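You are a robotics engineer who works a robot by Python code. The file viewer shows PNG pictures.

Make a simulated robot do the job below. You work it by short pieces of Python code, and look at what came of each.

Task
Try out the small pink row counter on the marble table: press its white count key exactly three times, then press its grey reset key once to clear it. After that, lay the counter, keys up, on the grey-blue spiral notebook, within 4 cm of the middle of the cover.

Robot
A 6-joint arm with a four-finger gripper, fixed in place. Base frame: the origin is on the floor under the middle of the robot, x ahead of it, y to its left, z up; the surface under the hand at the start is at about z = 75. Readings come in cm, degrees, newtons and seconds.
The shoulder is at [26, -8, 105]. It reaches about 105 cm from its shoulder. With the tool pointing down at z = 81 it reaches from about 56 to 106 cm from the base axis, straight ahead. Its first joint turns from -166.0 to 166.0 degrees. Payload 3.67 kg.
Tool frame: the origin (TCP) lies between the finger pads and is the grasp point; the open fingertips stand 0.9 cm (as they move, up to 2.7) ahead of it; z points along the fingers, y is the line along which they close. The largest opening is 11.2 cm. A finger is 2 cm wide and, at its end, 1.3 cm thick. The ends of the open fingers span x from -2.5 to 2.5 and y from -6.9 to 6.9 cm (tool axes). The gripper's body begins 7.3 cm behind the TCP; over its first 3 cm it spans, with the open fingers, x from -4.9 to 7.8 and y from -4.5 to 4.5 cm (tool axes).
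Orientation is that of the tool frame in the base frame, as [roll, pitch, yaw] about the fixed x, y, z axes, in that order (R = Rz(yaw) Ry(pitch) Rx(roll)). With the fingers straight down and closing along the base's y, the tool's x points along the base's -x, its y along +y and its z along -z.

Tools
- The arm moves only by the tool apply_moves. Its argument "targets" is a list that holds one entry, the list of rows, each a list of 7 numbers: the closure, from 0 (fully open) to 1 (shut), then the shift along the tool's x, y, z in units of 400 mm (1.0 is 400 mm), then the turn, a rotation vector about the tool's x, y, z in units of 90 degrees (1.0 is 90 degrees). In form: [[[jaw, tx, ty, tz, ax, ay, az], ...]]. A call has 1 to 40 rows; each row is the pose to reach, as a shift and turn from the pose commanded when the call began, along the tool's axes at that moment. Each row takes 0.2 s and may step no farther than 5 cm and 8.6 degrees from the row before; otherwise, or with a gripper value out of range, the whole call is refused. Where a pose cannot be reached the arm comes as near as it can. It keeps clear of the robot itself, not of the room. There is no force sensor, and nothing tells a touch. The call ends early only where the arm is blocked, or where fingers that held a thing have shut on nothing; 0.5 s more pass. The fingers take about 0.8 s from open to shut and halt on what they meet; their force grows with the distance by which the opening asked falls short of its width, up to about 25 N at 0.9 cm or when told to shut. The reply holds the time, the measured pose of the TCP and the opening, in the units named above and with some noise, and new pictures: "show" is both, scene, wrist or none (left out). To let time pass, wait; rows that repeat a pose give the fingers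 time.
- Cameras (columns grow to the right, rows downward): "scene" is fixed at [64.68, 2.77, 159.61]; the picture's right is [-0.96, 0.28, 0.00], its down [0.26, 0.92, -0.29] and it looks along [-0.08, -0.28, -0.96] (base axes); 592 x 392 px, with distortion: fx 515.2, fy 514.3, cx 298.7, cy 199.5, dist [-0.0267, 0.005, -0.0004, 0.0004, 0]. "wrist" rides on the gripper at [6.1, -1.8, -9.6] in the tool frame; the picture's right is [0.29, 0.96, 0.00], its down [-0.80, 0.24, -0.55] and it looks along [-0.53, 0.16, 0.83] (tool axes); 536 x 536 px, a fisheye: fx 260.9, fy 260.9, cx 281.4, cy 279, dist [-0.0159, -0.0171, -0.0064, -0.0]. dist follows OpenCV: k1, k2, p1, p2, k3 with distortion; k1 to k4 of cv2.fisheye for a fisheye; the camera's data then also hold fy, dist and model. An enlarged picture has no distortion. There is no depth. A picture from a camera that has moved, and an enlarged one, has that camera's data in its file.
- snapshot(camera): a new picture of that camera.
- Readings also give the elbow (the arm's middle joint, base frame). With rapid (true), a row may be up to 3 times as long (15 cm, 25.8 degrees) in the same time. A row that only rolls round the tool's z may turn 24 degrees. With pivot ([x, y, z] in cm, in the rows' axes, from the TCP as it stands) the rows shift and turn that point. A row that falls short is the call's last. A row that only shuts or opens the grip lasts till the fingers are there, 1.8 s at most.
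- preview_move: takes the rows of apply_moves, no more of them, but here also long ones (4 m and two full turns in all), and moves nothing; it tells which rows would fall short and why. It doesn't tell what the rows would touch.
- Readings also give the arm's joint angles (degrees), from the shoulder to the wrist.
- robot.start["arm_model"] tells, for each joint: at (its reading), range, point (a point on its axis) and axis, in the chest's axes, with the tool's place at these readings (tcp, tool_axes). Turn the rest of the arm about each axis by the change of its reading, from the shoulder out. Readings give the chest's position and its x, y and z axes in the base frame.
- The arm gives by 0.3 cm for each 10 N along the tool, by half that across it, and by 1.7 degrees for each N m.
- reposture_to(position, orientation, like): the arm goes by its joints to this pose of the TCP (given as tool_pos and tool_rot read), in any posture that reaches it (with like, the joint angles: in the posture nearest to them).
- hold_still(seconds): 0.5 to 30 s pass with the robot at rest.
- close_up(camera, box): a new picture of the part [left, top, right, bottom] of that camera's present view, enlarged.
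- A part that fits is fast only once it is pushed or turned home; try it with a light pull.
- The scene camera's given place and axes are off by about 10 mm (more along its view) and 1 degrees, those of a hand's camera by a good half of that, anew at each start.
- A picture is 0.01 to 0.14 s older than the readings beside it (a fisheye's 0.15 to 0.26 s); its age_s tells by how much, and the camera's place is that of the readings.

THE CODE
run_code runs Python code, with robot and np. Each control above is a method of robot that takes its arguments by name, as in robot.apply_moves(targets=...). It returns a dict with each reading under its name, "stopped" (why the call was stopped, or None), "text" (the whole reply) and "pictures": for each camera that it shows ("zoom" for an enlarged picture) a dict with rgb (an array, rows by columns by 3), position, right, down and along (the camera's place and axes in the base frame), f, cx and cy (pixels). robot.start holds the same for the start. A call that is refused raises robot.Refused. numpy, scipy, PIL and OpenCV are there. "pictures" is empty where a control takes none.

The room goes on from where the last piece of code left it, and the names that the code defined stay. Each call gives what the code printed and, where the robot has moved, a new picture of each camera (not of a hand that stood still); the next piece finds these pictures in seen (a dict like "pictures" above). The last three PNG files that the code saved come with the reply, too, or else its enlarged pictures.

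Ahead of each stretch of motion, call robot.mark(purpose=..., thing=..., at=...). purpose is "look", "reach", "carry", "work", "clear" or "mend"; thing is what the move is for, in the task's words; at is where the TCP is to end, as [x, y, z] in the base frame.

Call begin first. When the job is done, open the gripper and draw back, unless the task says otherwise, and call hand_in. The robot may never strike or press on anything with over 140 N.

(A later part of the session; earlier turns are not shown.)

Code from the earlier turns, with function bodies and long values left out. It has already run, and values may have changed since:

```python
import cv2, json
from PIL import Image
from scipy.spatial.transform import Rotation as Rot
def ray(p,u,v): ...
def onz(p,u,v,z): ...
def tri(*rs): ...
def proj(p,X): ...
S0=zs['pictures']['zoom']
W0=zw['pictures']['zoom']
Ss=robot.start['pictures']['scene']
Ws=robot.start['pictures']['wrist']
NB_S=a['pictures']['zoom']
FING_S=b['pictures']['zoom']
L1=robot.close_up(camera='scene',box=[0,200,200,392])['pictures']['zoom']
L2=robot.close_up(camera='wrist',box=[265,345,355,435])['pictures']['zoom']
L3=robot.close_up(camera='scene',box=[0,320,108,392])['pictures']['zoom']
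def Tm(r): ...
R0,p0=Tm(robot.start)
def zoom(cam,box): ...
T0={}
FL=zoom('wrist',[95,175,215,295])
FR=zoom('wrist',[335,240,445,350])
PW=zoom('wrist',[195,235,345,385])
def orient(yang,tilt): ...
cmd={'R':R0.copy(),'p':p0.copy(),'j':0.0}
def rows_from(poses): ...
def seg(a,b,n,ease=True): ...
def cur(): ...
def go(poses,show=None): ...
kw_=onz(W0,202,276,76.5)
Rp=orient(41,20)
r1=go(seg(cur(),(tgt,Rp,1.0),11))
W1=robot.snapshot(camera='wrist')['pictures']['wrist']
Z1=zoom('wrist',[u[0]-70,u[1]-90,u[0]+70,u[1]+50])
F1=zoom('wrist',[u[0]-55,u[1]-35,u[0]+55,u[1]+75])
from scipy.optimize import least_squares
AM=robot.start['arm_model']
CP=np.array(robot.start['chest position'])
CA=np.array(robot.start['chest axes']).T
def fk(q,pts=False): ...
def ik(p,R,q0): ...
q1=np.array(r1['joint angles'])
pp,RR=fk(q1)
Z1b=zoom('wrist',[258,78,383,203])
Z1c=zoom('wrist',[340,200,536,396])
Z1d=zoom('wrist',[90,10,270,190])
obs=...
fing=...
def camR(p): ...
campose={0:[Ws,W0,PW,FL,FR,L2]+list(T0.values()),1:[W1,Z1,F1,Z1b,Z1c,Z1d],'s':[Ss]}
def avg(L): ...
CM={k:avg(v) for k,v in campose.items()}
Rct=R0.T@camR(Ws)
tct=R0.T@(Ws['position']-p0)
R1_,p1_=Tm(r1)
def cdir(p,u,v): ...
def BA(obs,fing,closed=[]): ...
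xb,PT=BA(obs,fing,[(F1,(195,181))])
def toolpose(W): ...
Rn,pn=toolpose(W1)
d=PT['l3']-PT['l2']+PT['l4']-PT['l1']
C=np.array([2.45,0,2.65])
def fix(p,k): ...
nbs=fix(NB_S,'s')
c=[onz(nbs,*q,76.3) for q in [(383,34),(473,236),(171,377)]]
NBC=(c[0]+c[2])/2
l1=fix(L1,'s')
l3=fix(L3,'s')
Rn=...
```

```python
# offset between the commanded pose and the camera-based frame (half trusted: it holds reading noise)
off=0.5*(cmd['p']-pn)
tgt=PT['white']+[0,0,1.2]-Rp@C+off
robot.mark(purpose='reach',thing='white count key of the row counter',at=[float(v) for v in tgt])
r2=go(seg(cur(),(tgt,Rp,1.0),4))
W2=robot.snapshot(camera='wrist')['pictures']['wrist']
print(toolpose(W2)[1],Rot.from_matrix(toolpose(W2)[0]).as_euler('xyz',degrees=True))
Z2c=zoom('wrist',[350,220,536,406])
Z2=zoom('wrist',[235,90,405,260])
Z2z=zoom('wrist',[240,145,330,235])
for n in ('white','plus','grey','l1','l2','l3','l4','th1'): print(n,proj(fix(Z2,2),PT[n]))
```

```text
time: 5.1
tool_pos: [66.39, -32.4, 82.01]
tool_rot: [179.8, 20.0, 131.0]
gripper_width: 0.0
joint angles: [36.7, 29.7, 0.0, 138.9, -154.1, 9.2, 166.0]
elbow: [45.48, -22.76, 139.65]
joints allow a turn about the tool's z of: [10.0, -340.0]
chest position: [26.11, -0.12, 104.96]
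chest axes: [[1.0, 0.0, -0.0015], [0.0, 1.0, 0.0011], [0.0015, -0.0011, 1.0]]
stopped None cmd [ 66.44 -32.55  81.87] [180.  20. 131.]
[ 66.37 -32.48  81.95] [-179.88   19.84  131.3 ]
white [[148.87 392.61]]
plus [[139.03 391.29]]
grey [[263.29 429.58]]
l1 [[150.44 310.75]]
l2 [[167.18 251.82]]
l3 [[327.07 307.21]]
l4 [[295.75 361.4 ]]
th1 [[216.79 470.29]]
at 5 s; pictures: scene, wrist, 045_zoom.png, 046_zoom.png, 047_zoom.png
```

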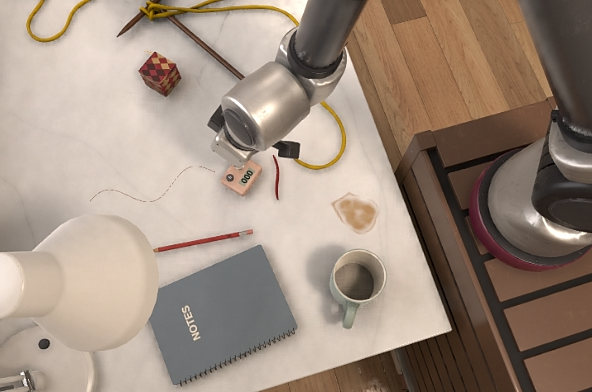

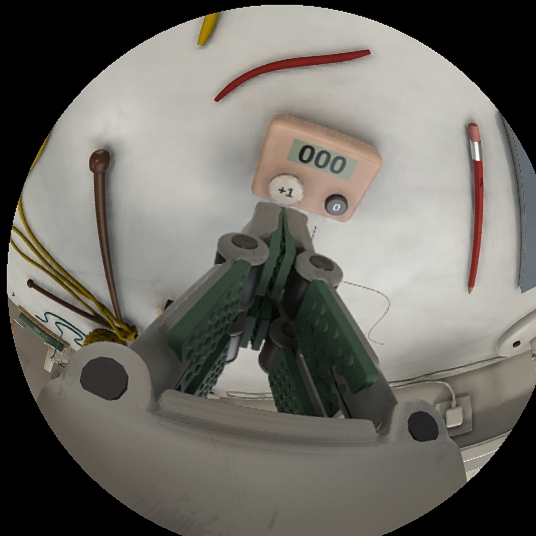

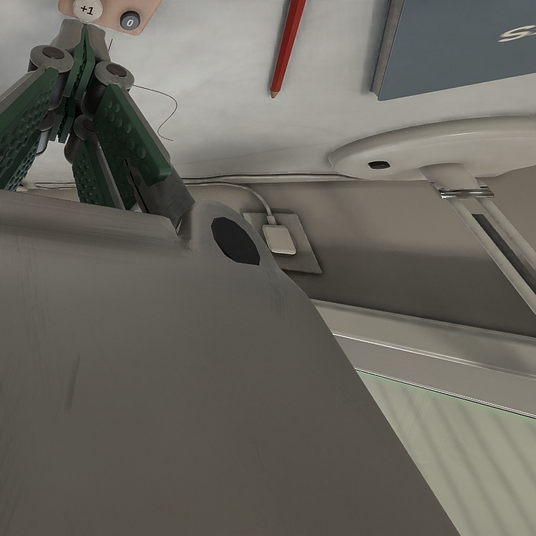

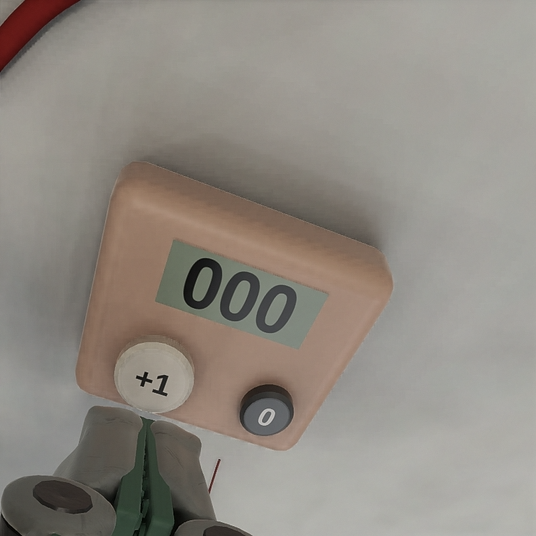

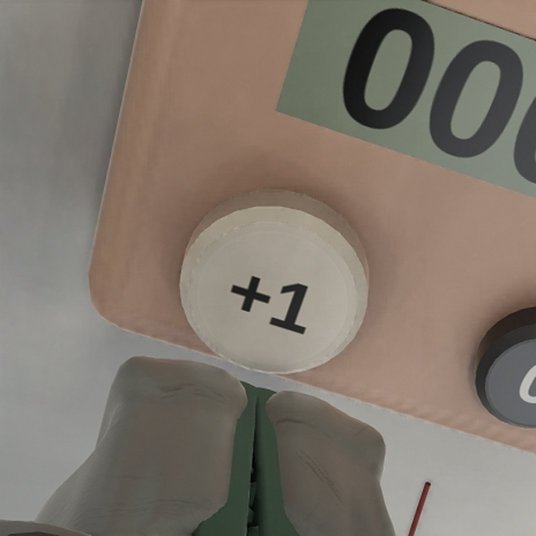

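```python
for n,o in {'plus':(Z2,142,380),'white':(Z2,153.5,379),'grey':(Z2,266.5,417),'l1':(Z2,155,301),'l2':(Z2,173,239),'l3':(Z2,329,294),'l4':(Z2,299,349),'th1':(Z2,219,460),
   'th2':(Z2c,172,141),'pen':(Z2c,273,98),'nbc':(Z2c,378,101),'sw':(Z2c,379,166),'hinge':(Z2c,466,193)}.items():
    obs[n].append((o[0],2,o[1],o[2]))
obs['knob'].append((W2,2,100,160));obs['r1'].append((W2,2,216,100));obs['r2'].append((W2,2,370,52))
CM[2]=avg([W2])
import inspect
def BA(obs,fing,closed=[],sp=.1,sr=.15):
    names=list(obs);vk=[k for k in CM if k!='s']
    D={n:[(k,cdir(p,u,v),max(1.2/p['f'],0.0008)) for p,k,u,v in obs[n]] for n in names}
    X0=np.array([tri(*[ray(p,u,v) for p,k,u,v in obs[n]])[0] for n in names])
    def pose(x,k):
        R,t=CM[k]
        if k=='s': e=x[6:12]
        else: e=x[:6]+x[16+6*vk.index(k):22+6*vk.index(k)]
        return R@Rot.from_rotvec(e[3:],degrees=True).as_matrix(),t+R@e[:3]
    n0=16+6*len(vk)
    zi=lambda n:n0+3*names.index(n)+2
    def f(x):
        r=[x[:3]/.4,x[3:6]/.5,x[6:9]/1.,x[9:12]/.8,(x[12:16]-[5.6,.9,2.7,1])/[.15,.1,.1,.02]]
        r.append(np.array([x[zi('l1')]-x[zi('l2')],x[zi('l2')]-x[zi('l3')],x[zi('l3')]-x[zi('l4')],x[zi('th1')]-x[zi('th2')],x[zi('plus')]-x[zi('white')]])/.02)
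        for i in range(len(vk)): r+= [x[16+6*i:19+6*i]/sp,x[19+6*i:22+6*i]/sr]
        PS={k:pose(x,k) for k in CM}
        for i,n in enumerate(names):
            X=x[n0+3*i:n0+3*i+3]
            for k,d,s in D[n]:
                R,t=PS[k];c=R.T@(X-t);r.append((c/np.linalg.norm(c)-d)/s)
        Rc=Rct@Rot.from_rotvec(x[3:6],degrees=True).as_matrix();tc=tct+Rct@x[:3]
        for p,k,(fx,sg),uv in fing:
            c=Rc.T@(np.array([fx*x[15],sg*x[12],x[13]])-tc);r.append((c/np.linalg.norm(c)-cdir(p,*uv))/.005)
        for p,uv in closed:
            c=Rc.T@(np.array([2.5*x[15],0,x[14]])-tc);r.append((c/np.linalg.norm(c)-cdir(p,*uv))/.005)
        return np.concatenate(r)
    x=np.r_[np.zeros(12),5.6,.9,2.7,1,np.zeros(6*len(vk)),X0.ravel()]
    s=least_squares(f,x,loss='soft_l1');x=s.x
    sd=np.sqrt(np.diag(np.linalg.inv(s.jac.T@s.jac)))
    print('cost',s.cost,'he',x[:6],'scene',x[6:12],'fing',x[12:16]);print(x[16:n0].reshape(-1,6))
    PT={}
    for i,n in enumerate(names): PT[n]=x[n0+3*i:n0+3*i+3];print(n,PT[n],sd[n0+3*i:n0+3*i+3])
    Rc=Rct@Rot.from_rotvec(x[3:6],degrees=True).as_matrix();tc=tct+Rct@x[:3]
    TP={};CPo={}
    for k in vk:
        R,t=pose(x,k);Rt=R@Rc.T;TP[k]=(Rt,t-Rt@tc);CPo[k]=(R,t)
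    return x,PT,TP,CPo
xb,PT,TP,CPo=BA(obs,fing,[(F1,(195,181)),(Z2z,(258,386))])
Rt,pt=TP[2];print('tool',pt,'cmd',cmd['p'],'tip',pt+Rt@C,'key-tip',PT['white']-(pt+Rt@C))
```

```text
cost 17.644960524685203 he [ 0.73  0.11  0.26  0.3  -0.06 -0.53] scene [-0.31 -0.58  0.08  0.55  0.17  0.28] fing [5.68 0.91 2.68 1.01]
[[-0.02  0.   -0.02  0.01 -0.01 -0.07]
 [ 0.06 -0.2   0.08  0.06 -0.02  0.04]
 [-0.03  0.1  -0.08 -0.05  0.01  0.01]]
plus [ 65.34 -31.66  77.16] [0.16 0.13 0.26]
white [ 65.48 -31.46  77.15] [0.16 0.13 0.26]
grey [ 67.68 -29.55  77.17] [0.18 0.13 0.27]
l1 [ 64.   -30.53  76.86] [0.16 0.13 0.26]
l2 [ 63.15 -29.58  76.87] [0.16 0.12 0.26]
l3 [ 65.68 -27.32  76.87] [0.17 0.12 0.26]
l4 [ 66.54 -28.29  76.87] [0.18 0.13 0.26]
th1 [ 69.97 -32.03  75.02] [0.19 0.15 0.28]
th2 [ 91.94 -32.91  75.02] [0.36 0.23 0.28]
pen [ 83.94 -21.22  75.31] [0.5  0.21 0.48]
nbc [ 86.54 -14.    75.96] [0.53 0.28 0.47]
nb1 [ 65.78 -17.24  75.79] [0.23 0.16 0.36]
S [ 79.82 -10.18  76.32] [0.32 0.2  0.38]
sw [102.24 -10.94  77.18] [0.5  0.26 0.39]
hinge [103.86  -5.74  79.92] [0.52 0.28 0.39]
knob [ 56.53 -41.18  75.78] [0.15 0.16 0.28]
r1 [ 59.4  -32.15  75.34] [0.15 0.18 0.44]
r2 [ 60.82 -24.01  75.21] [0.17 0.13 0.31]
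tool [ 66.36 -32.49  82.09] cmd [ 66.44 -32.55  81.87] tip [ 65.44 -31.44  78.76] key-tip [ 0.04 -0.02 -1.61]
at 5 s; pictures: none, as the robot has not moved
```

```python
touchW=cmd['p']+(PT['white']-(pt+Rt@C))
def at(base,dz,j=1.0,R=None): return (base+np.array([0,0,dz]),Rp if R is None else R,j)
robot.mark(purpose='work',thing='white count key, first press',at=[float(v) for v in touchW+[0,0,-.45]])
r3=go([at(touchW,z) for z in (0.8,0.1,-0.45,-0.45,0.2,0.8)])
Z3=zoom('wrist',[235,100,405,270])
```

```text
time: 6.7
tool_pos: [66.3, -32.44, 81.08]
tool_rot: [179.8, 19.9, 131.1]
gripper_width: 0.0
joint angles: [37.0, 31.0, 0.0, 138.4, -156.9, 9.8, 168.5]
elbow: [46.13, -23.31, 139.22]
joints allow a turn about the tool's z of: [0.0, -340.0]
chest position: [26.11, -0.13, 104.96]
chest axes: [[1.0, 0.0, -0.0015], [0.0, 1.0, 0.0011], [0.0015, -0.0011, 1.0]]
stopped None cmd [ 66.48 -32.57  81.06] [180.  20. 131.]
at 7 s; pictures: scene, wrist, 050_zoom.png
```

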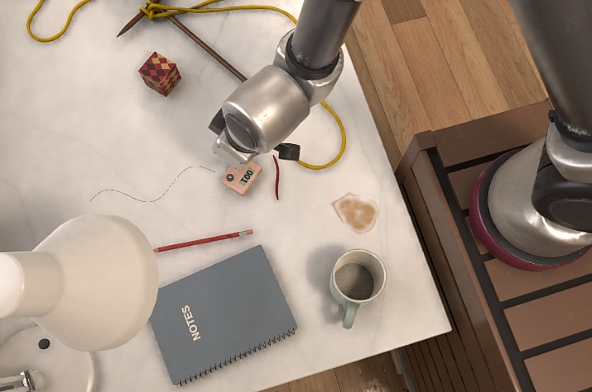

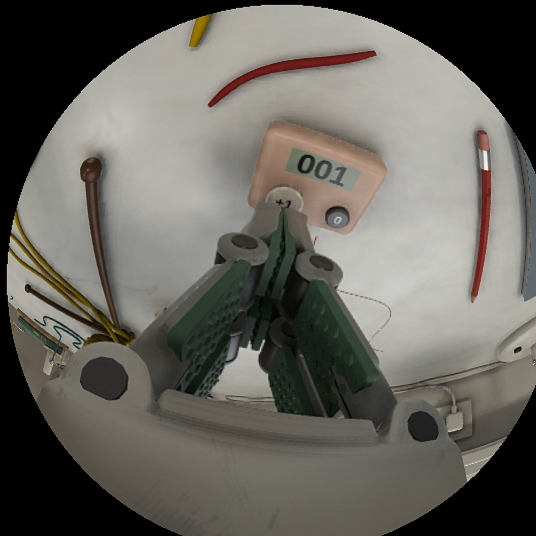

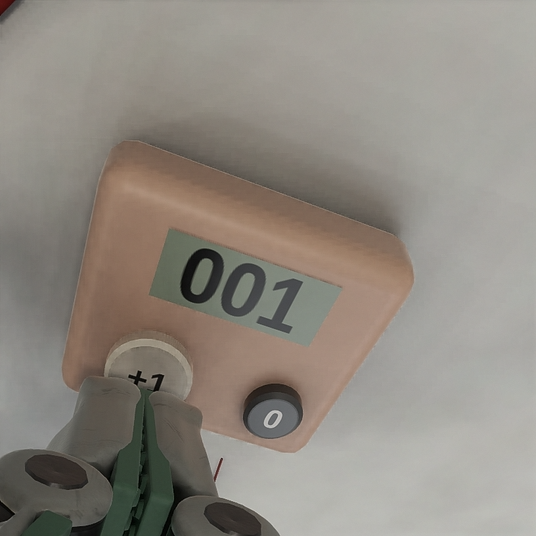

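```python
robot.mark(purpose='work',thing='white count key, second and third press',at=[float(v) for v in touchW+[0,0,-.45]])
r4=go([at(touchW,z) for z in (0.1,-0.45,-0.45,0.3,0.9,0.7,0.1,-0.45,-0.45,0.2,0.8)])
W4=robot.snapshot(camera='wrist')['pictures']['wrist']
Z4=zoom('wrist',[235,100,405,270])
```

```text
time: 9.3
tool_pos: [66.33, -32.44, 81.11]
tool_rot: [179.8, 19.9, 131.1]
gripper_width: 0.0
joint angles: [37.1, 31.1, 0.0, 138.3, -156.9, 9.8, 168.4]
elbow: [46.21, -23.18, 139.22]
joints allow a turn about the tool's z of: [0.0, -340.0]
chest position: [26.11, -0.12, 104.96]
chest axes: [[1.0, 0.0, -0.0014], [0.0, 1.0, 0.001], [0.0014, -0.001, 1.0]]
stopped None cmd [ 66.48 -32.57  81.06] [180.  20. 131.]
at 9 s; pictures: scene, wrist, 054_zoom.png
```

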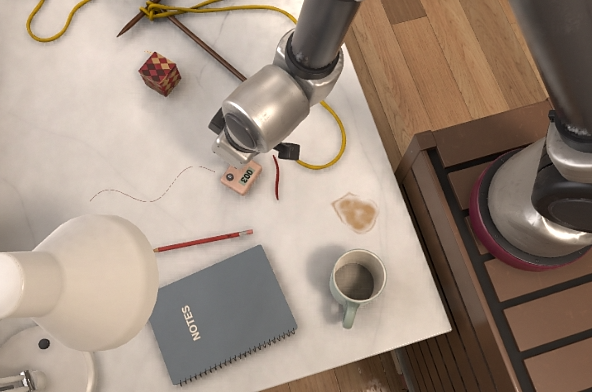

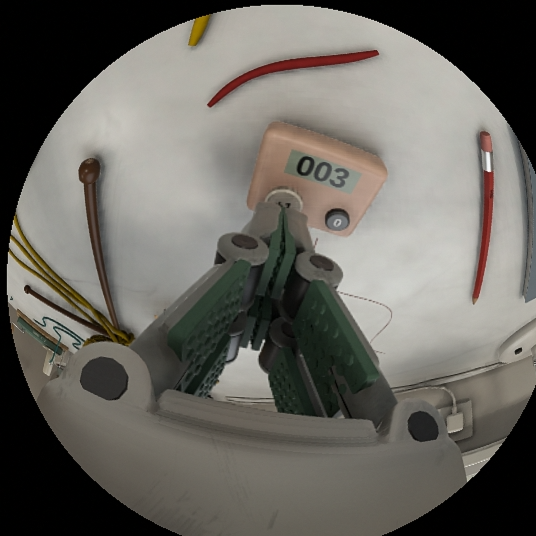

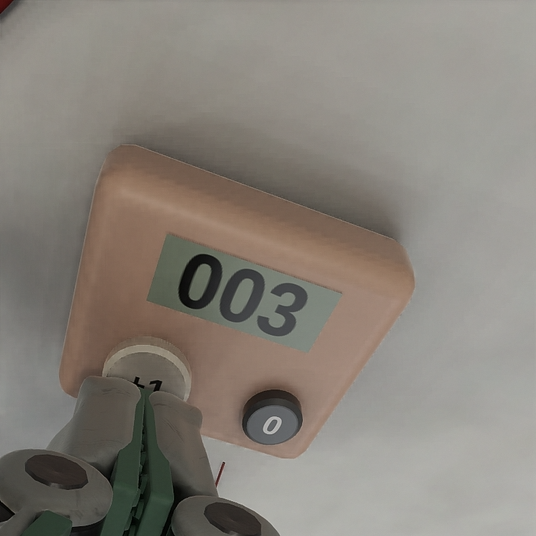

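```python
print(onz(fix(Z4,4),272,425,PT['grey'][2]),PT['grey'],onz(fix(Z4,4),223,463,PT['th1'][2]),PT['th1'])
touchG=touchW+PT['grey']-PT['white']
robot.mark(purpose='work',thing='grey reset key',at=[float(v) for v in touchG+[0,0,-.45]])
P=[at(touchW+(touchG-touchW)*s,z) for s,z in ((.25,1.0),(.7,1.1),(1,0.9))]+[at(touchG,z) for z in (0.5,0.0,-0.45,-0.45,0.3,1.2)]
r5=go(P)
W5=robot.snapshot(camera='wrist')['pictures']['wrist']
Z5=zoom('wrist',[175,80,345,250])
S5=zoom('scene',[205,140,277,212])
```

```text
[ 68.02 -29.8   77.17] [ 67.68 -29.55  77.17] [ 70.36 -32.24  75.02] [ 69.97 -32.03  75.02]
time: 11.4
tool_pos: [68.39, -30.51, 81.48]
tool_rot: [179.8, 19.8, 131.1]
gripper_width: 0.0
joint angles: [32.1, 30.8, 0.0, 138.1, -146.0, 9.8, 162.3]
elbow: [47.3, -21.71, 139.33]
joints allow a turn about the tool's z of: [10.0, -330.0]
chest position: [26.12, -0.11, 104.95]
chest axes: [[1.0, 0.0, -0.0015], [0.0, 1.0, 0.001], [0.0015, -0.001, 1.0]]
stopped None cmd [ 68.68 -30.67  81.48] [180.  20. 131.]
at 11 s; pictures: scene, wrist, 058_zoom.png, 059_zoom.png
```

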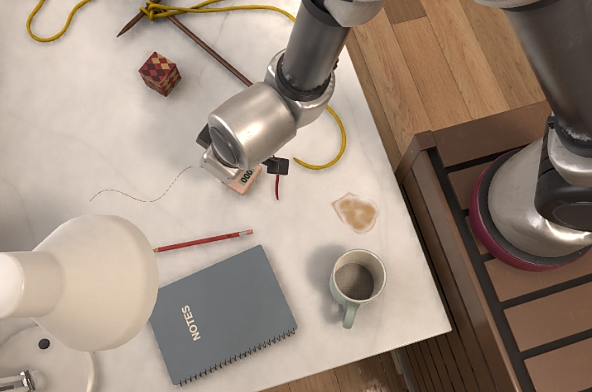

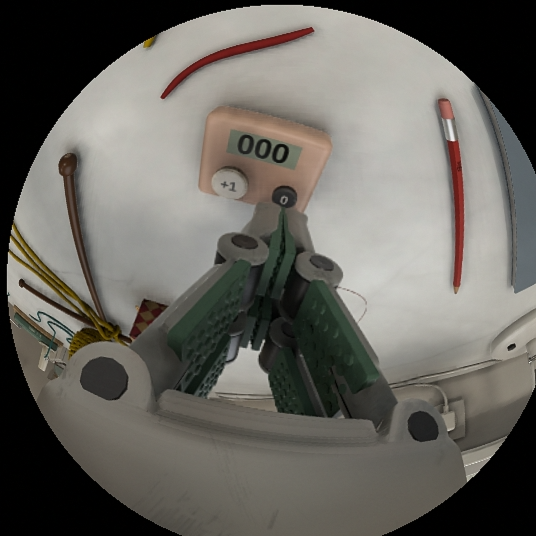

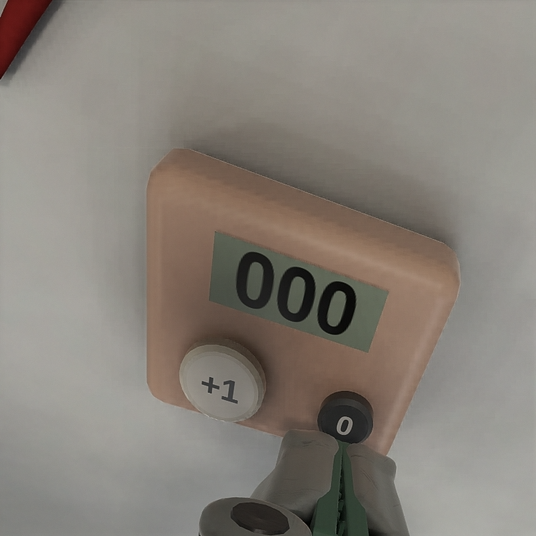

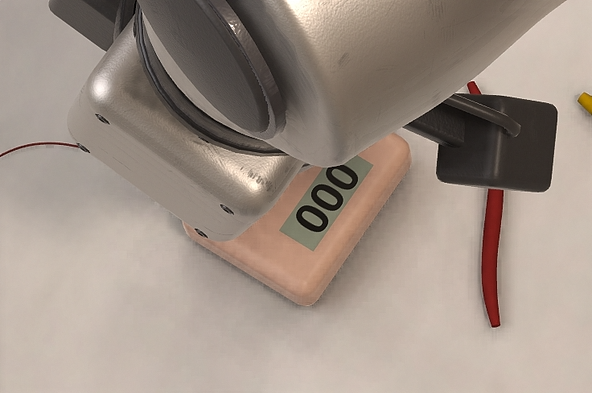

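```python
Rc=Rct@Rot.from_rotvec(xb[3:6],degrees=True).as_matrix();tc=tct+Rct@xb[:3]
def ontoolx(p,u,v,x):
    d=Rc@cdir(p,u,v);return tc+d*(x-tc[0])/d[0]
for n,uv in [('kn',(104,378)),('kn',(423,427)),('open',(63,225)),('open',(462,328)),('cl',(243,241)),('cl',(322,262))]:
    print(n,ontoolx(Ws,*uv,2.6),ontoolx(Ws,*uv,3.0))
for n,o in {'plus':(Z5,210,386),'white':(Z5,220,388),'grey':(Z5,344,426),'l1':(Z5,209,301),'l2':(Z5,216,231),'l3':(Z5,388,290),'l4':(Z5,368,352)}.items():
    print(n,onz(fix(o[0],5),o[1],o[2],PT[n][2])-PT[n])
s0=fix(S0,'s');s5=fix(S5,'s')
print('shift',onz(s5,314,252,76.87)-onz(s0,315,255,76.87),onz(s5,280,230,76.87)-onz(s0,281,234,76.87),onz(s5,374,165,76.87)-onz(s0,375,166,76.87))
a_=np.radians(41.5);ey=np.array([np.cos(a_),np.sin(a_),0]);ex=np.array([-np.sin(a_),np.cos(a_),0])
lc=np.mean([PT[k] for k in ('l1','l2','l3','l4')],0)
def ortho(p,c,z,half=4,n=400):
    g=np.linspace(-half,half,n);U,V=np.meshgrid(g,g)
    X=np.array([c[0],c[1],z])+U[...,None]*ey-V[...,None]*ex
    uv=proj(p,X.reshape(-1,3)).reshape(n,n,2).astype(np.float32)
    return cv2.remap(p['rgb'],uv[...,0],uv[...,1],cv2.INTER_LINEAR)
im=np.hstack([ortho(s0,lc,76.6),ortho(fix(W0,0),lc,76.6),ortho(fix(Z5,5),lc,76.6)])
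for k in range(0,1200,50): im[:8,k]=255
for k in range(0,400,50): im[k,:8]=255
Image.fromarray(im).save('o.png');print(lc)
```

```text
kn [ 2.6  -2.87 -7.76] [ 3.   -2.68 -7.95]
kn [ 2.6   2.81 -7.78] [ 3.    2.37 -7.97]
open [ 2.6  -7.   -3.94] [ 3.   -6.34 -4.56]
open [ 2.6   6.8  -3.99] [ 3.   5.9 -4.6]
cl [ 2.6  -1.33 -2.26] [ 3.   -1.31 -3.07]
cl [ 2.6   1.25 -2.22] [ 3.    0.98 -3.04]
plus [ 0.13 -0.44  0.  ]
white [ 0.15 -0.46  0.  ]
grey [ 0.21 -0.36  0.  ]
l1 [ 0.1  -0.39  0.  ]
l2 [ 0.06 -0.31  0.  ]
l3 [ 0.11 -0.25  0.  ]
l4 [ 0.17 -0.28  0.  ]
shift [ 0.01 -0.1   0.  ] [-0.   -0.14  0.  ] [ 0.02 -0.04  0.  ]
[ 64.84 -28.93  76.87]
at 11 s; pictures: o.png
```

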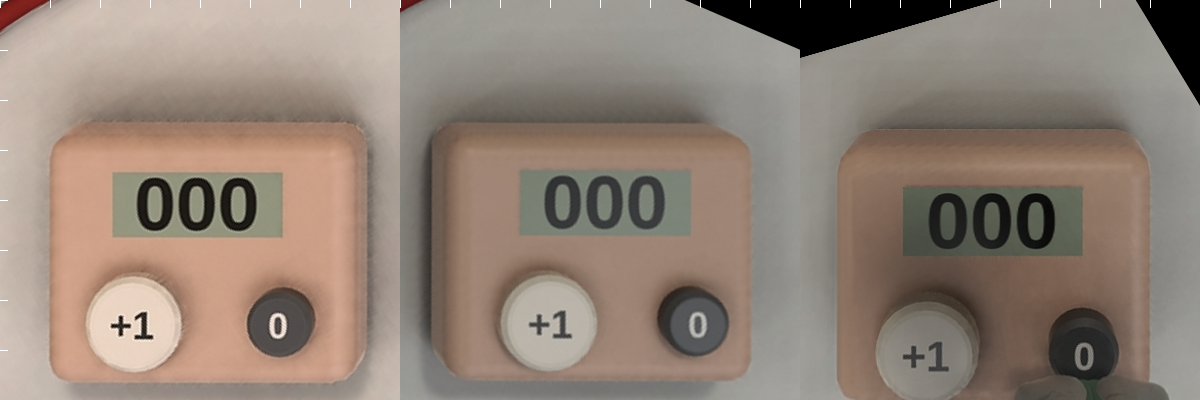

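```python
def pnp(p,pts,extra=[]):
    R_,t_=camR(fix(p,0)),fix(p,0)['position'];R_=Rot.from_matrix(R_).as_matrix()
    L=[(PT[n],cdir(p,*uv)) for n,uv in pts.items()]+extra
    def f(e):
        R=R_@Rot.from_rotvec(e[3:],degrees=True).as_matrix();t=t_+e[:3];r=[e[3:]/.25]
        for X,d in L:
            c=R.T@(X-t);r.append((c/np.linalg.norm(c)-d)/.002)
        return np.concatenate(r)
    s=least_squares(f,np.zeros(6));e=s.x
    R=R_@Rot.from_rotvec(e[3:],degrees=True).as_matrix();t=t_+e[:3];Rt=R@Rc.T
    return Rt,t-Rt@tc,e,s.cost
for nm,p,pts,cp,r in [
 (2,Z2,{'plus':(142,380),'grey':(266.5,417),'l1':(155,301),'l2':(173,239),'l3':(329,294),'l4':(299,349)},[66.44,-32.55,81.87],r2),
 (3,Z3,{'grey':(272,418.5),'l1':(149,295),'l2':(169,228),'l3':(342,287),'l4':(309,346)},[66.48,-32.57,81.06],r3),
 (4,Z4,{'grey':(272,425),'l1':(146,300),'l2':(166,233),'l3':(342,292),'l4':(309,353)},[66.48,-32.57,81.06],r4),
 (5,Z5,{'plus':(210,386),'grey':(344,426),'l1':(209,301),'l2':(216,231),'l3':(388,290),'l4':(368,352)},cmd['p'],r5)]:
    Rt,pt,e,c=pnp(p,pts);print(nm,pt,'pnp-cmd',pt-cp,'read-cmd',np.array(r['tool_pos'])-cp,'cam-cmd',toolpose(p)[1]-cp,'fk-cmd',fk(np.array(r['joint angles']))[0]-cp,round(c,1),'tip',pt+Rt@C)
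```

```text
2 [ 66.37 -32.49  82.07] pnp-cmd [-0.07  0.06  0.2 ] read-cmd [-0.05  0.15  0.14] cam-cmd [-0.07  0.07  0.08] fk-cmd [-0.28  0.24  0.36] 0.6 tip [ 65.44 -31.44  78.74]
3 [ 66.3  -32.48  81.05] pnp-cmd [-0.18  0.09 -0.01] read-cmd [-0.18  0.13  0.02] cam-cmd [-0.08  0.09  0.18] fk-cmd [-0.35  0.24  0.34] 0.6 tip [ 65.38 -31.42  77.73]
4 [ 66.36 -32.47  80.78] pnp-cmd [-0.12  0.1  -0.28] read-cmd [-0.15  0.13  0.05] cam-cmd [-0.09 -0.03  0.12] fk-cmd [-0.35  0.13  0.3 ] 1.3 tip [ 65.43 -31.41  77.45]
5 [ 68.53 -30.54  81.31] pnp-cmd [-0.16  0.13 -0.16] read-cmd [-0.29  0.16  0.  ] cam-cmd [-0.16 -0.03  0.24] fk-cmd [-0.34  0.14  0.35] 1.9 tip [ 67.59 -29.48  77.99]
at 11 s; pictures: none, as the robot has not moved
```

```python
off=np.array([0.13,-0.1,-0.05])
CC=lc-1.07*ex+np.array([0.01,-0.1,0]);ZT=75.0
Rg=orient(41,17)
G=np.array([0.7,0,2.65])
pg=np.array([CC[0],CC[1],0])-Rg@G;pg[2]=ZT+0.3-(Rg@np.array([2.5,0,2.68]))[2];pg+=off
print(CC,pg,ik(pg+[-.33,.18,.33],Rg,np.array(r5['joint angles'])))
robot.mark(purpose='reach',thing='pink row counter',at=[float(v) for v in pg])
P=seg(cur(),(pg+[0,0,3.1],Rg,0.29),5)
P=[(p,R,j) for (p,R,_),j in zip(P,(0.75,0.5,0.29,0.29,0.29))]
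r6=go(P)
```

```text
[ 65.56 -29.83  76.87] [ 65.62 -29.85  78.54] [  34.78   33.84   -0.    139.47 -157.18   10.64  171.14]
time: 12.9
tool_pos: [65.49, -29.67, 81.75]
tool_rot: [179.8, 16.7, 131.1]
gripper_width: 7.94
joint angles: [34.2, 28.9, 0.0, 141.1, -147.7, 7.6, 162.1]
elbow: [45.93, -21.62, 139.86]
joints allow a turn about the tool's z of: [10.0, -330.0]
chest position: [26.11, -0.12, 104.96]
chest axes: [[1.0, 0.0, -0.0015], [0.0, 1.0, 0.001], [0.0015, -0.001, 1.0]]
stopped None cmd [ 65.62 -29.85  81.64] [180.  17. 131.]
at 13 s; pictures: scene, wrist
```

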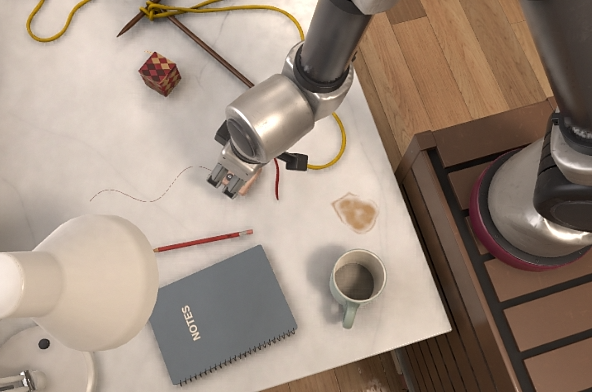

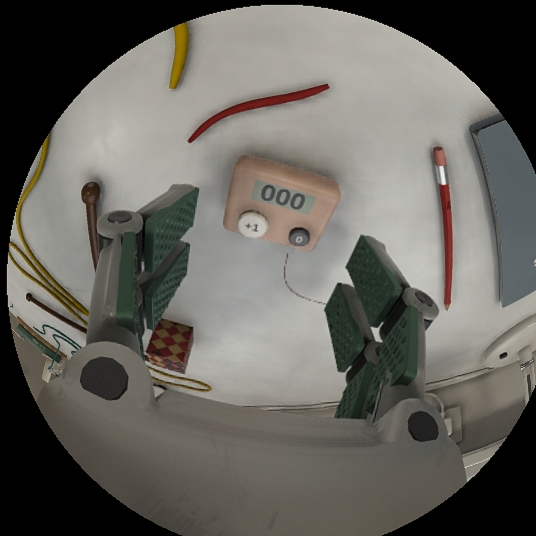

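```python
W6=seen['wrist'];w6=fix(W6,6)
dl=onz(w6,283,197,76.87)-lc;print('lcd shift',dl,dl@ey,dl@ex,'tool',(toolpose(W6)[1]-CC)@ey)
P=[at(pg,z,0.29,Rg) for z in (2.2,0.9,0.15)]+[at(pg,0,0.40,Rg),at(pg,0,0.58,Rg),at(pg,0,0.58,Rg)]
pv=robot.preview_move(targets=[rows_from(P)]);print(pv['text'])
if abs(dl@ey)<0.4 and 'every row' in pv['text']:
    r7=go(P)
    Z7=zoom('wrist',[180,130,390,340])
```

```text
lcd shift [-0.12 -0.01  0.  ] -0.09923091676123005 0.0685853412836638 tool -0.012079170557542807
every row is in reach
time: 14.8
tool_pos: [65.47, -29.71, 78.54]
tool_rot: [179.5, 17.0, 130.9]
gripper_width: 6.2
joint angles: [35.1, 33.9, 0.0, 139.2, -159.2, 10.4, 172.9]
elbow: [48.19, -23.28, 138.09]
joints allow a turn about the tool's z of: [0.0, -340.0]
chest position: [26.11, -0.12, 104.96]
chest axes: [[1.0, 0.0, -0.0015], [0.0, 1.0, 0.0011], [0.0015, -0.0011, 1.0]]
stopped None cmd [ 65.62 -29.85  78.54] [180.  17. 131.]
at 15 s; pictures: scene, wrist, 065_zoom.png
```

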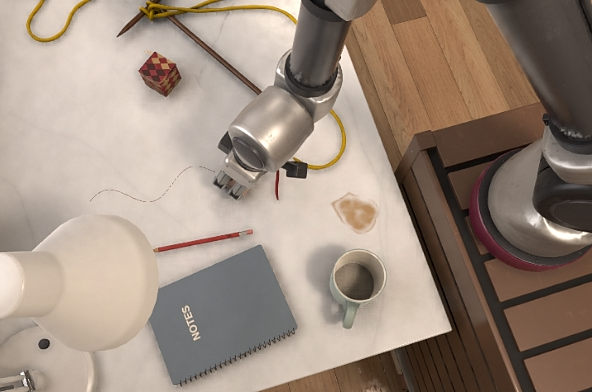

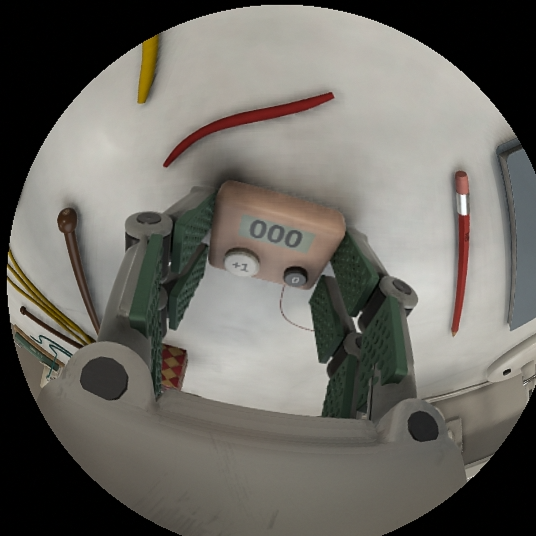

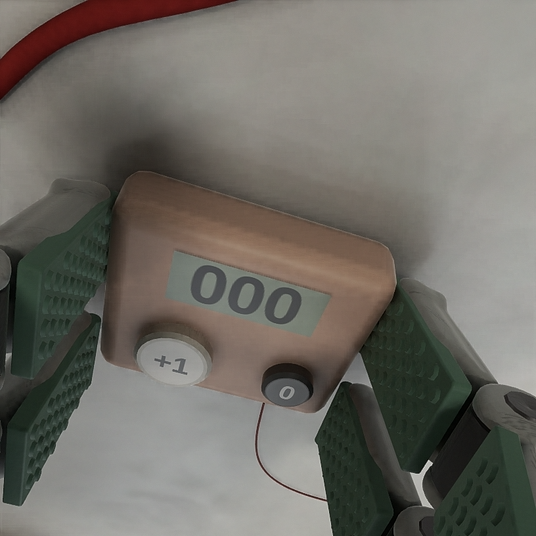

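```python
nbs=fix(NB_S,'s');c=[onz(nbs,*q,76.0) for q in [(383,34),(473,236),(171,377)]];NBC=(c[0]+c[2])/2;print(NBC)
dest=NBC+[-0.9,0.3,0]
pl=pg+np.array([dest[0]-CC[0],dest[1]-CC[1],1.0])
ss=[0,0.02,0.08,0.19,0.34,0.5,0.66,0.8,0.91,0.98,1,1]
zz=[0.7,1.9,3.1,3.9,4.3,4.4,4.4,4.2,3.8,3.2,2.7,2.5]
P=[(np.r_[(pg+(pl-pg)*s)[:2],pg[2]+z],Rg,0.58) for s,z in zip(ss,zz)]
q=np.array(r7['joint angles'])
for p,R,j in P:
    q=ik(p,R,q);J=fk(q,True)[2];print(q,J[5],np.linalg.norm(J[5][:2]-[83,-11.6])-7.5)
pv=robot.preview_move(targets=[rows_from(P)]);print(pv['text'])
if 'every row' in pv['text']:
    robot.mark(purpose='carry',thing='pink row counter to the middle of the grey-blue spiral notebook',at=[float(v) for v in pl])
    r8=go(P)
    Z8=zoom('wrist',[180,130,390,340])
    Z8w=zoom('wrist',[70,20,480,430])
    S8=zoom('scene',[100,200,340,392])
```

```text
[75.   -8.25 76.  ]
[  34.59   33.4    -0.    139.21 -155.31   10.01  169.44] [ 61.09 -24.62 101.86] 17.984781692920922
[  33.52   31.42    0.    140.13 -150.6     9.13  165.74] [ 61.26 -24.18 103.06] 17.615856214161003
[  30.68   29.35    0.    141.42 -142.76    8.72  160.64] [ 61.78 -22.87 104.26] 16.53052214172985
[  25.67   27.92    0.    142.6  -132.93    9.09  155.69] [ 62.72 -20.46 105.06] 14.635986722480428
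[  18.91   27.3     0.    143.17 -121.96    9.94  151.33] [ 64.   -17.18 105.46] 12.305375652162237
[  11.76   27.43    0.    142.85 -111.08   10.92  147.44] [ 65.36 -13.68 105.56] 10.258149389915303
[  4.68  28.01   0.   141.68 -99.71  11.95 142.95] [ 66.73 -10.18 105.56] 8.830807550786233
[ -1.16  29.05  -0.   139.94 -90.41  12.97 139.29] [ 67.93  -7.12 105.36] 8.225485772234048
[ -5.3   30.34  -0.   138.16 -84.41  13.8  137.31] [ 68.87  -4.71 104.96] 8.223138953845398
[ -7.5   31.65  -0.   136.89 -82.64  14.23 137.7 ] [ 69.46  -3.18 104.36] 8.441309752175568
[ -7.8   32.46  -0.   136.54 -84.12  14.23 139.54] [ 69.63  -2.74 103.86] 8.534240168625875
[ -7.61  32.72  -0.   136.54 -85.35  14.17 140.62] [ 69.63  -2.74 103.66] 8.53433148597069
every row is in reach
time: 18.3
tool_pos: [74.1, -7.86, 81.15]
tool_rot: [179.9, 16.9, 130.8]
gripper_width: 6.2
joint angles: [-7.6, 32.0, 0.0, 137.2, -85.6, 14.0, 141.0]
elbow: [51.7, -4.84, 139.04]
joints allow a turn about the tool's z of: [30.0, -310.0]
chest position: [26.13, -0.04, 104.95]
chest axes: [[1.0, 0.0, -0.0016], [0.0, 1.0, 0.0003], [0.0016, -0.0003, 1.0]]
stopped None cmd [74.16 -7.97 81.04] [180.  17. 131.]
at 18 s; pictures: scene, wrist, 069_zoom.png, 070_zoom.png, 071_zoom.png
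```

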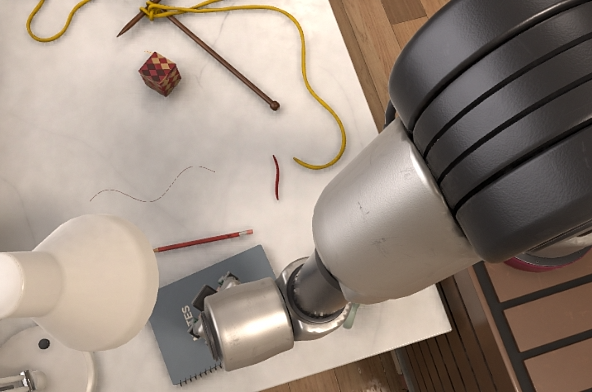

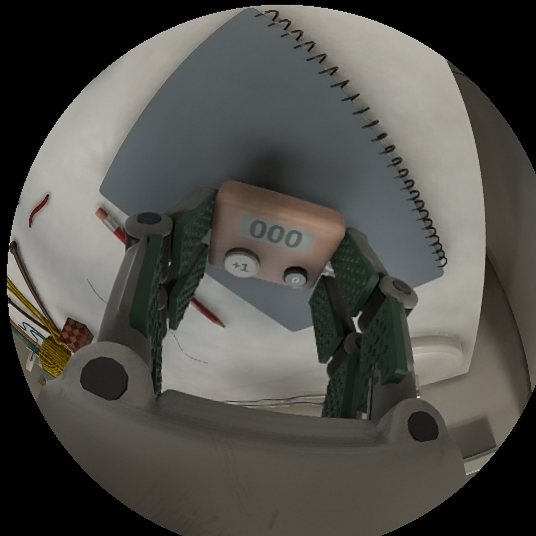

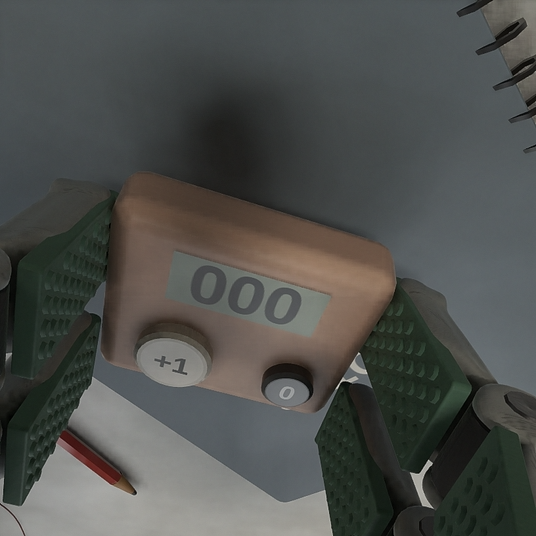

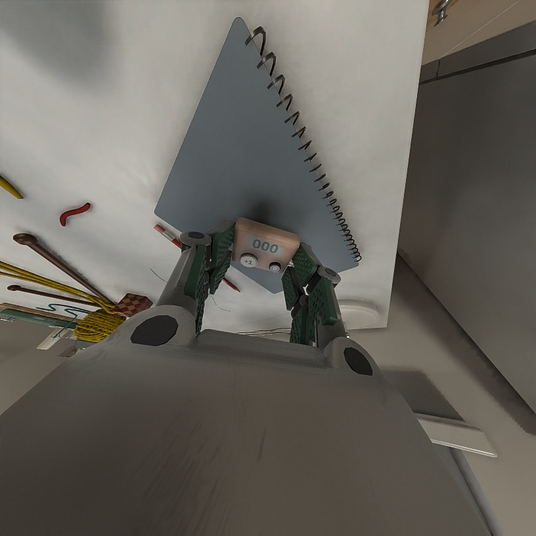

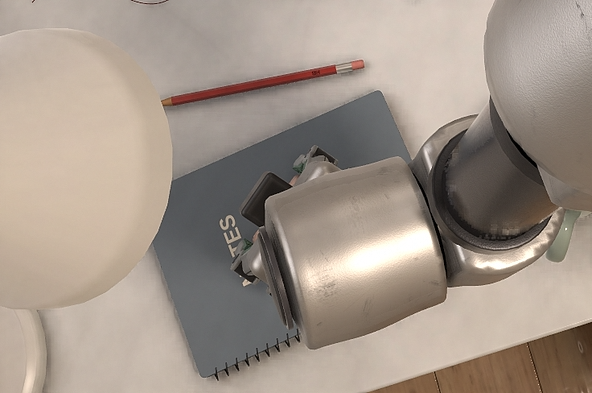

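```python
w=fix(Z8w,8);w8=fix(seen['wrist'],8)
print('scene dims',np.linalg.norm(c[0]-c[1]),np.linalg.norm(c[1]-c[2]),c)
for z in (75.6,75.8,76,76.2,76.4):
    k=[onz(w8,98,191,z),onz(w,238,12,z),onz(w8,445,277,z),onz(fix(Z8,8),283,504,z)]
    print(z,[round(float(np.linalg.norm(k[i]-k[(i+1)%4])),2) for i in range(4)],np.mean(k,0),k[0],k[1])
print(toolpose(Z8w)[1],toolpose(Z7)[1])
for nm,p in (('7',Z7),('8',Z8)):
    print(nm,onz(fix(p,8),249,293,76.87+toolpose(p)[1][2]-toolpose(Z7)[1][2])-1.07*ex)
print('pencil',tri(ray(fix(Z8,8),136,494),ray(fix(PW,0),291,311),ray(fix(Z2c,0),273,98)))
```

```text
scene dims 14.9128379740634 21.121193878779824 [array([ 65.63, -17.12,  76.  ]), array([63.46, -2.37, 76.  ]), array([84.37,  0.62, 76.  ])]
75.6 [15.49, 22.32, 15.59, 22.1] [75.5  -8.82 75.6 ] [ 65.6  -18.05  75.6 ] [63.42 -2.71 75.6 ]
75.8 [15.25, 21.97, 15.35, 21.75] [75.38 -8.72 75.8 ] [ 65.63 -17.8   75.8 ] [63.48 -2.71 75.8 ]
76 [15.01, 21.62, 15.11, 21.41] [75.26 -8.61 76.  ] [ 65.66 -17.56  76.  ] [63.55 -2.7  76.  ]
76.2 [14.77, 21.27, 14.86, 21.06] [75.13 -8.51 76.2 ] [ 65.69 -17.31  76.2 ] [63.61 -2.7  76.2 ]
76.4 [14.52, 20.93, 14.62, 20.72] [75.01 -8.41 76.4 ] [ 65.72 -17.07  76.4 ] [63.68 -2.69 76.4 ]
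[74.13 -8.1  81.18] [ 65.57 -29.87  78.8 ]
7 [ 65.6  -29.88  76.87]
8 [74.16 -8.1  79.26]
pencil (array([ 83.77, -21.26,  75.41]), [np.float64(0.11682628479913684), np.float64(0.05954028580125048), np.float64(0.16440073809487105)])
at 18 s; pictures: none, as the robot has not moved
```

```python
pl=cmd['p']+[0.15,-0.05,-1.33]
robot.mark(purpose='carry',thing='pink row counter onto the notebook',at=[float(v) for v in pl])
r9=go([at(pl,z,0.58,Rg) for z in (0.75,0.25,0)])
Z9=zoom('wrist',[180,130,390,340])
pe=np.array([71,-7.5,89.]);print(ik(pe,Rg,np.array(r9['joint angles'])))
```

```text
time: 19.0
tool_pos: [74.13, -8.07, 79.98]
tool_rot: [179.8, 16.8, 131.0]
gripper_width: 6.2
joint angles: [-6.3, 33.7, 0.0, 136.9, -92.7, 13.7, 146.9]
elbow: [52.66, -4.95, 137.96]
joints allow a turn about the tool's z of: [20.0, -320.0]
chest position: [26.12, -0.04, 104.96]
chest axes: [[1.0, 0.0, -0.0015], [0.0, 1.0, 0.0003], [0.0015, -0.0003, 1.0]]
stopped None cmd [74.31 -8.02 79.71] [180.  17. 131.]
[-14.29  20.42  -0.   138.63 -50.01  19.93 110.49]
at 19 s; pictures: scene, wrist, 074_zoom.png
```

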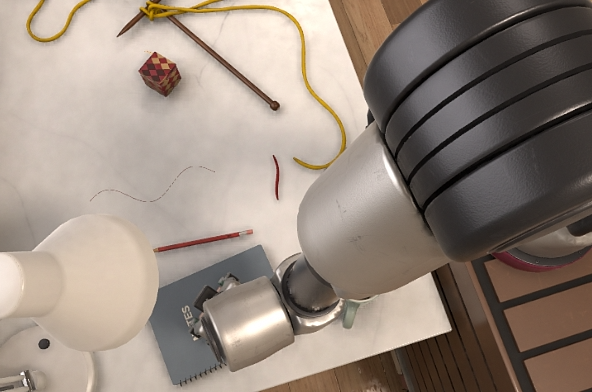

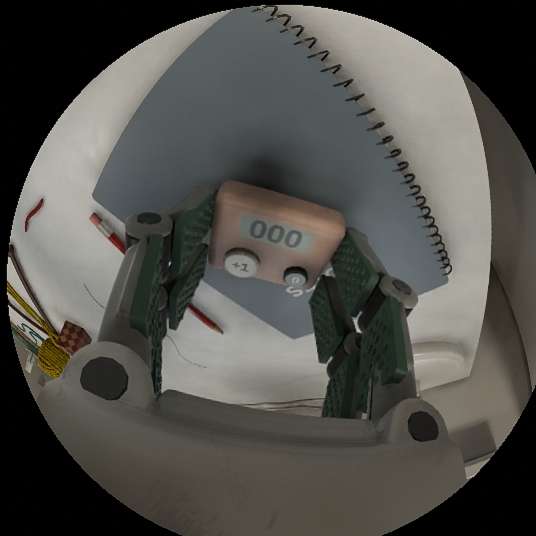

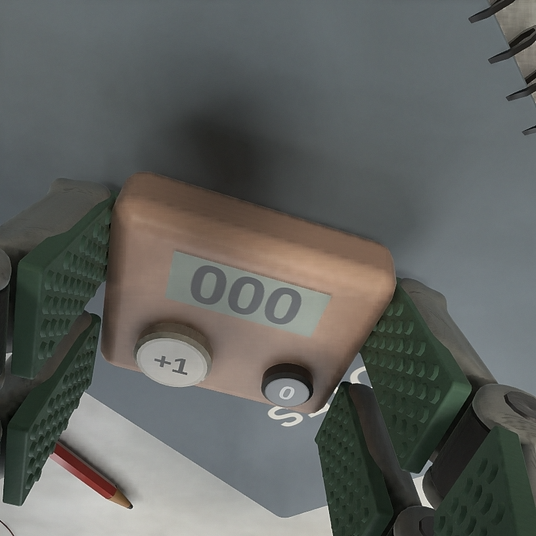

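```python
robot.mark(purpose='clear',thing='pink row counter',at=[float(v) for v in pe])
P=[at(pl,0,0.27,Rg),at(pl,0.7,0.25,Rg),at(pl,2.2,0.2,Rg)]
for s,z,j in ((.1,4.2,.1),(.4,6.3,0),(.72,8.0,0),(.93,9.0,0),(1,9.3,0)):
    P.append((np.r_[(pl+(pe-pl)*s)[:2],pl[2]+z],Rg,j))
r10=go(P)
Z10=zoom('wrist',[150,60,450,360])
S10=zoom('scene',[100,200,340,392])
```

```text
time: 21.4
tool_pos: [71.03, -7.31, 89.01]
tool_rot: [-179.9, 17.2, 131.0]
gripper_width: 11.19
joint angles: [-14.5, 19.9, 0.0, 138.8, -49.7, 20.4, 110.3]
elbow: [43.44, -3.35, 143.42]
joints allow a turn about the tool's z of: [60.0, -280.0]
chest position: [26.09, -0.02, 104.92]
chest axes: [[1.0, 0.0, -0.0015], [0.0, 1.0, 0.0002], [0.0015, -0.0002, 1.0]]
stopped None cmd [71.   -7.5  89.01] [180.  17. 131.]
at 21 s; pictures: scene, wrist, 077_zoom.png, 078_zoom.png
```

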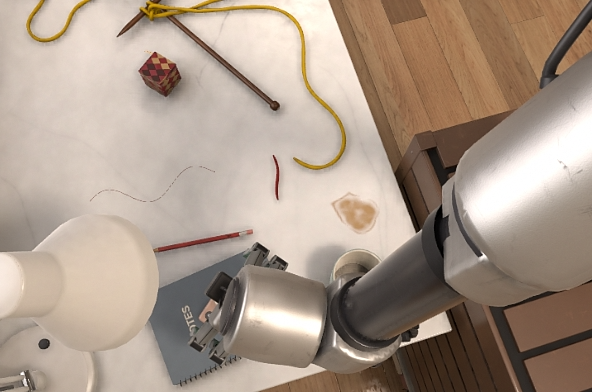

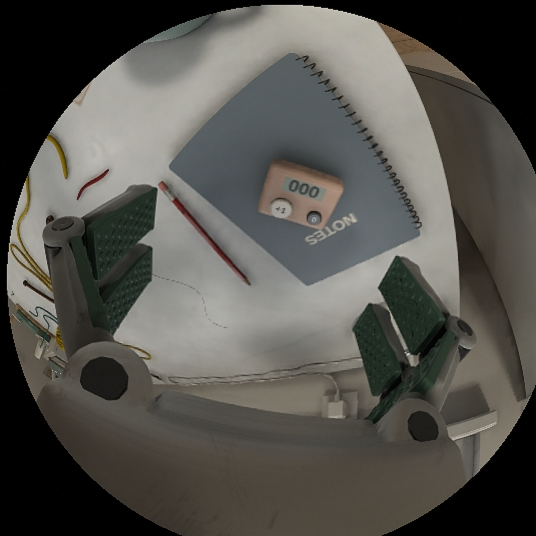

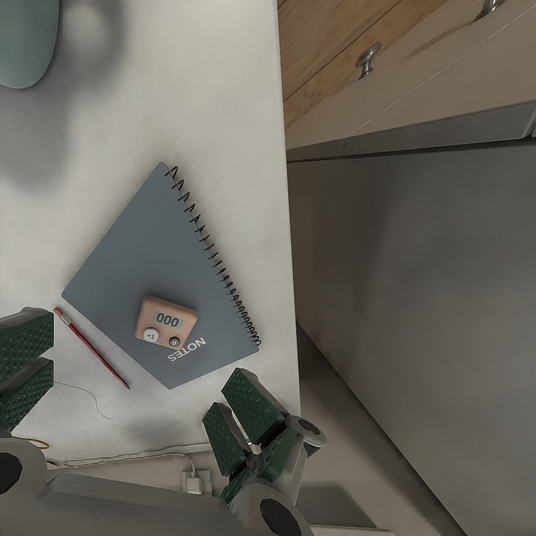

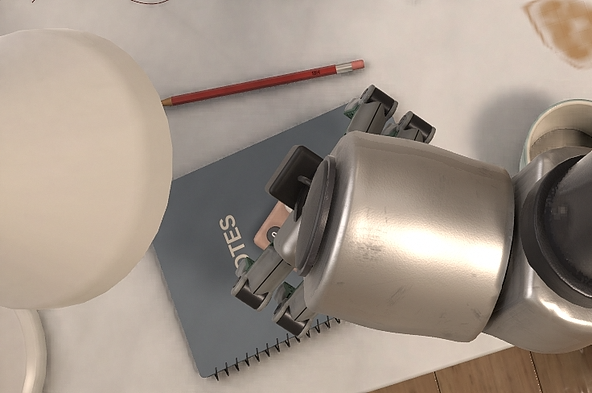

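```python
w=fix(Z10,10)
k=[onz(w,*uv,76.2) for uv in ((60,295),(162,160),(260,351),(169,390))]
cc=onz(w,168,320,78.07)-1.07*ex
print(np.mean(k,0),cc,np.linalg.norm((np.mean(k,0)-cc)[:2]))
_=zoom('wrist',[245,140,355,250])
```

```text
[74.97 -8.34 76.2 ] [74.22 -8.15 78.07] 0.7749859885218919
at 21 s; pictures: 080_zoom.png
```

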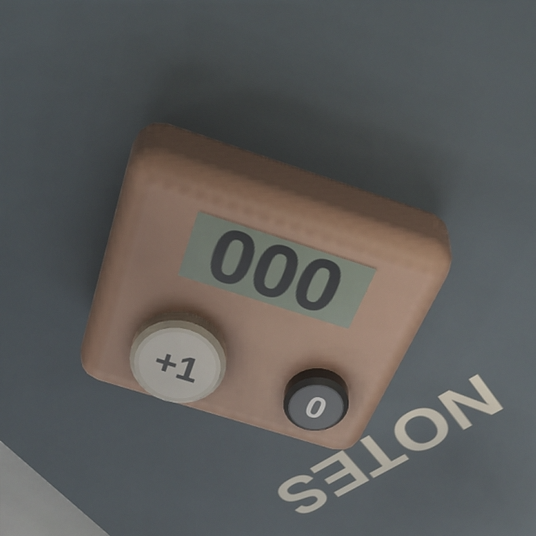

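Request:
hand_in()

```text
Handed in.
```

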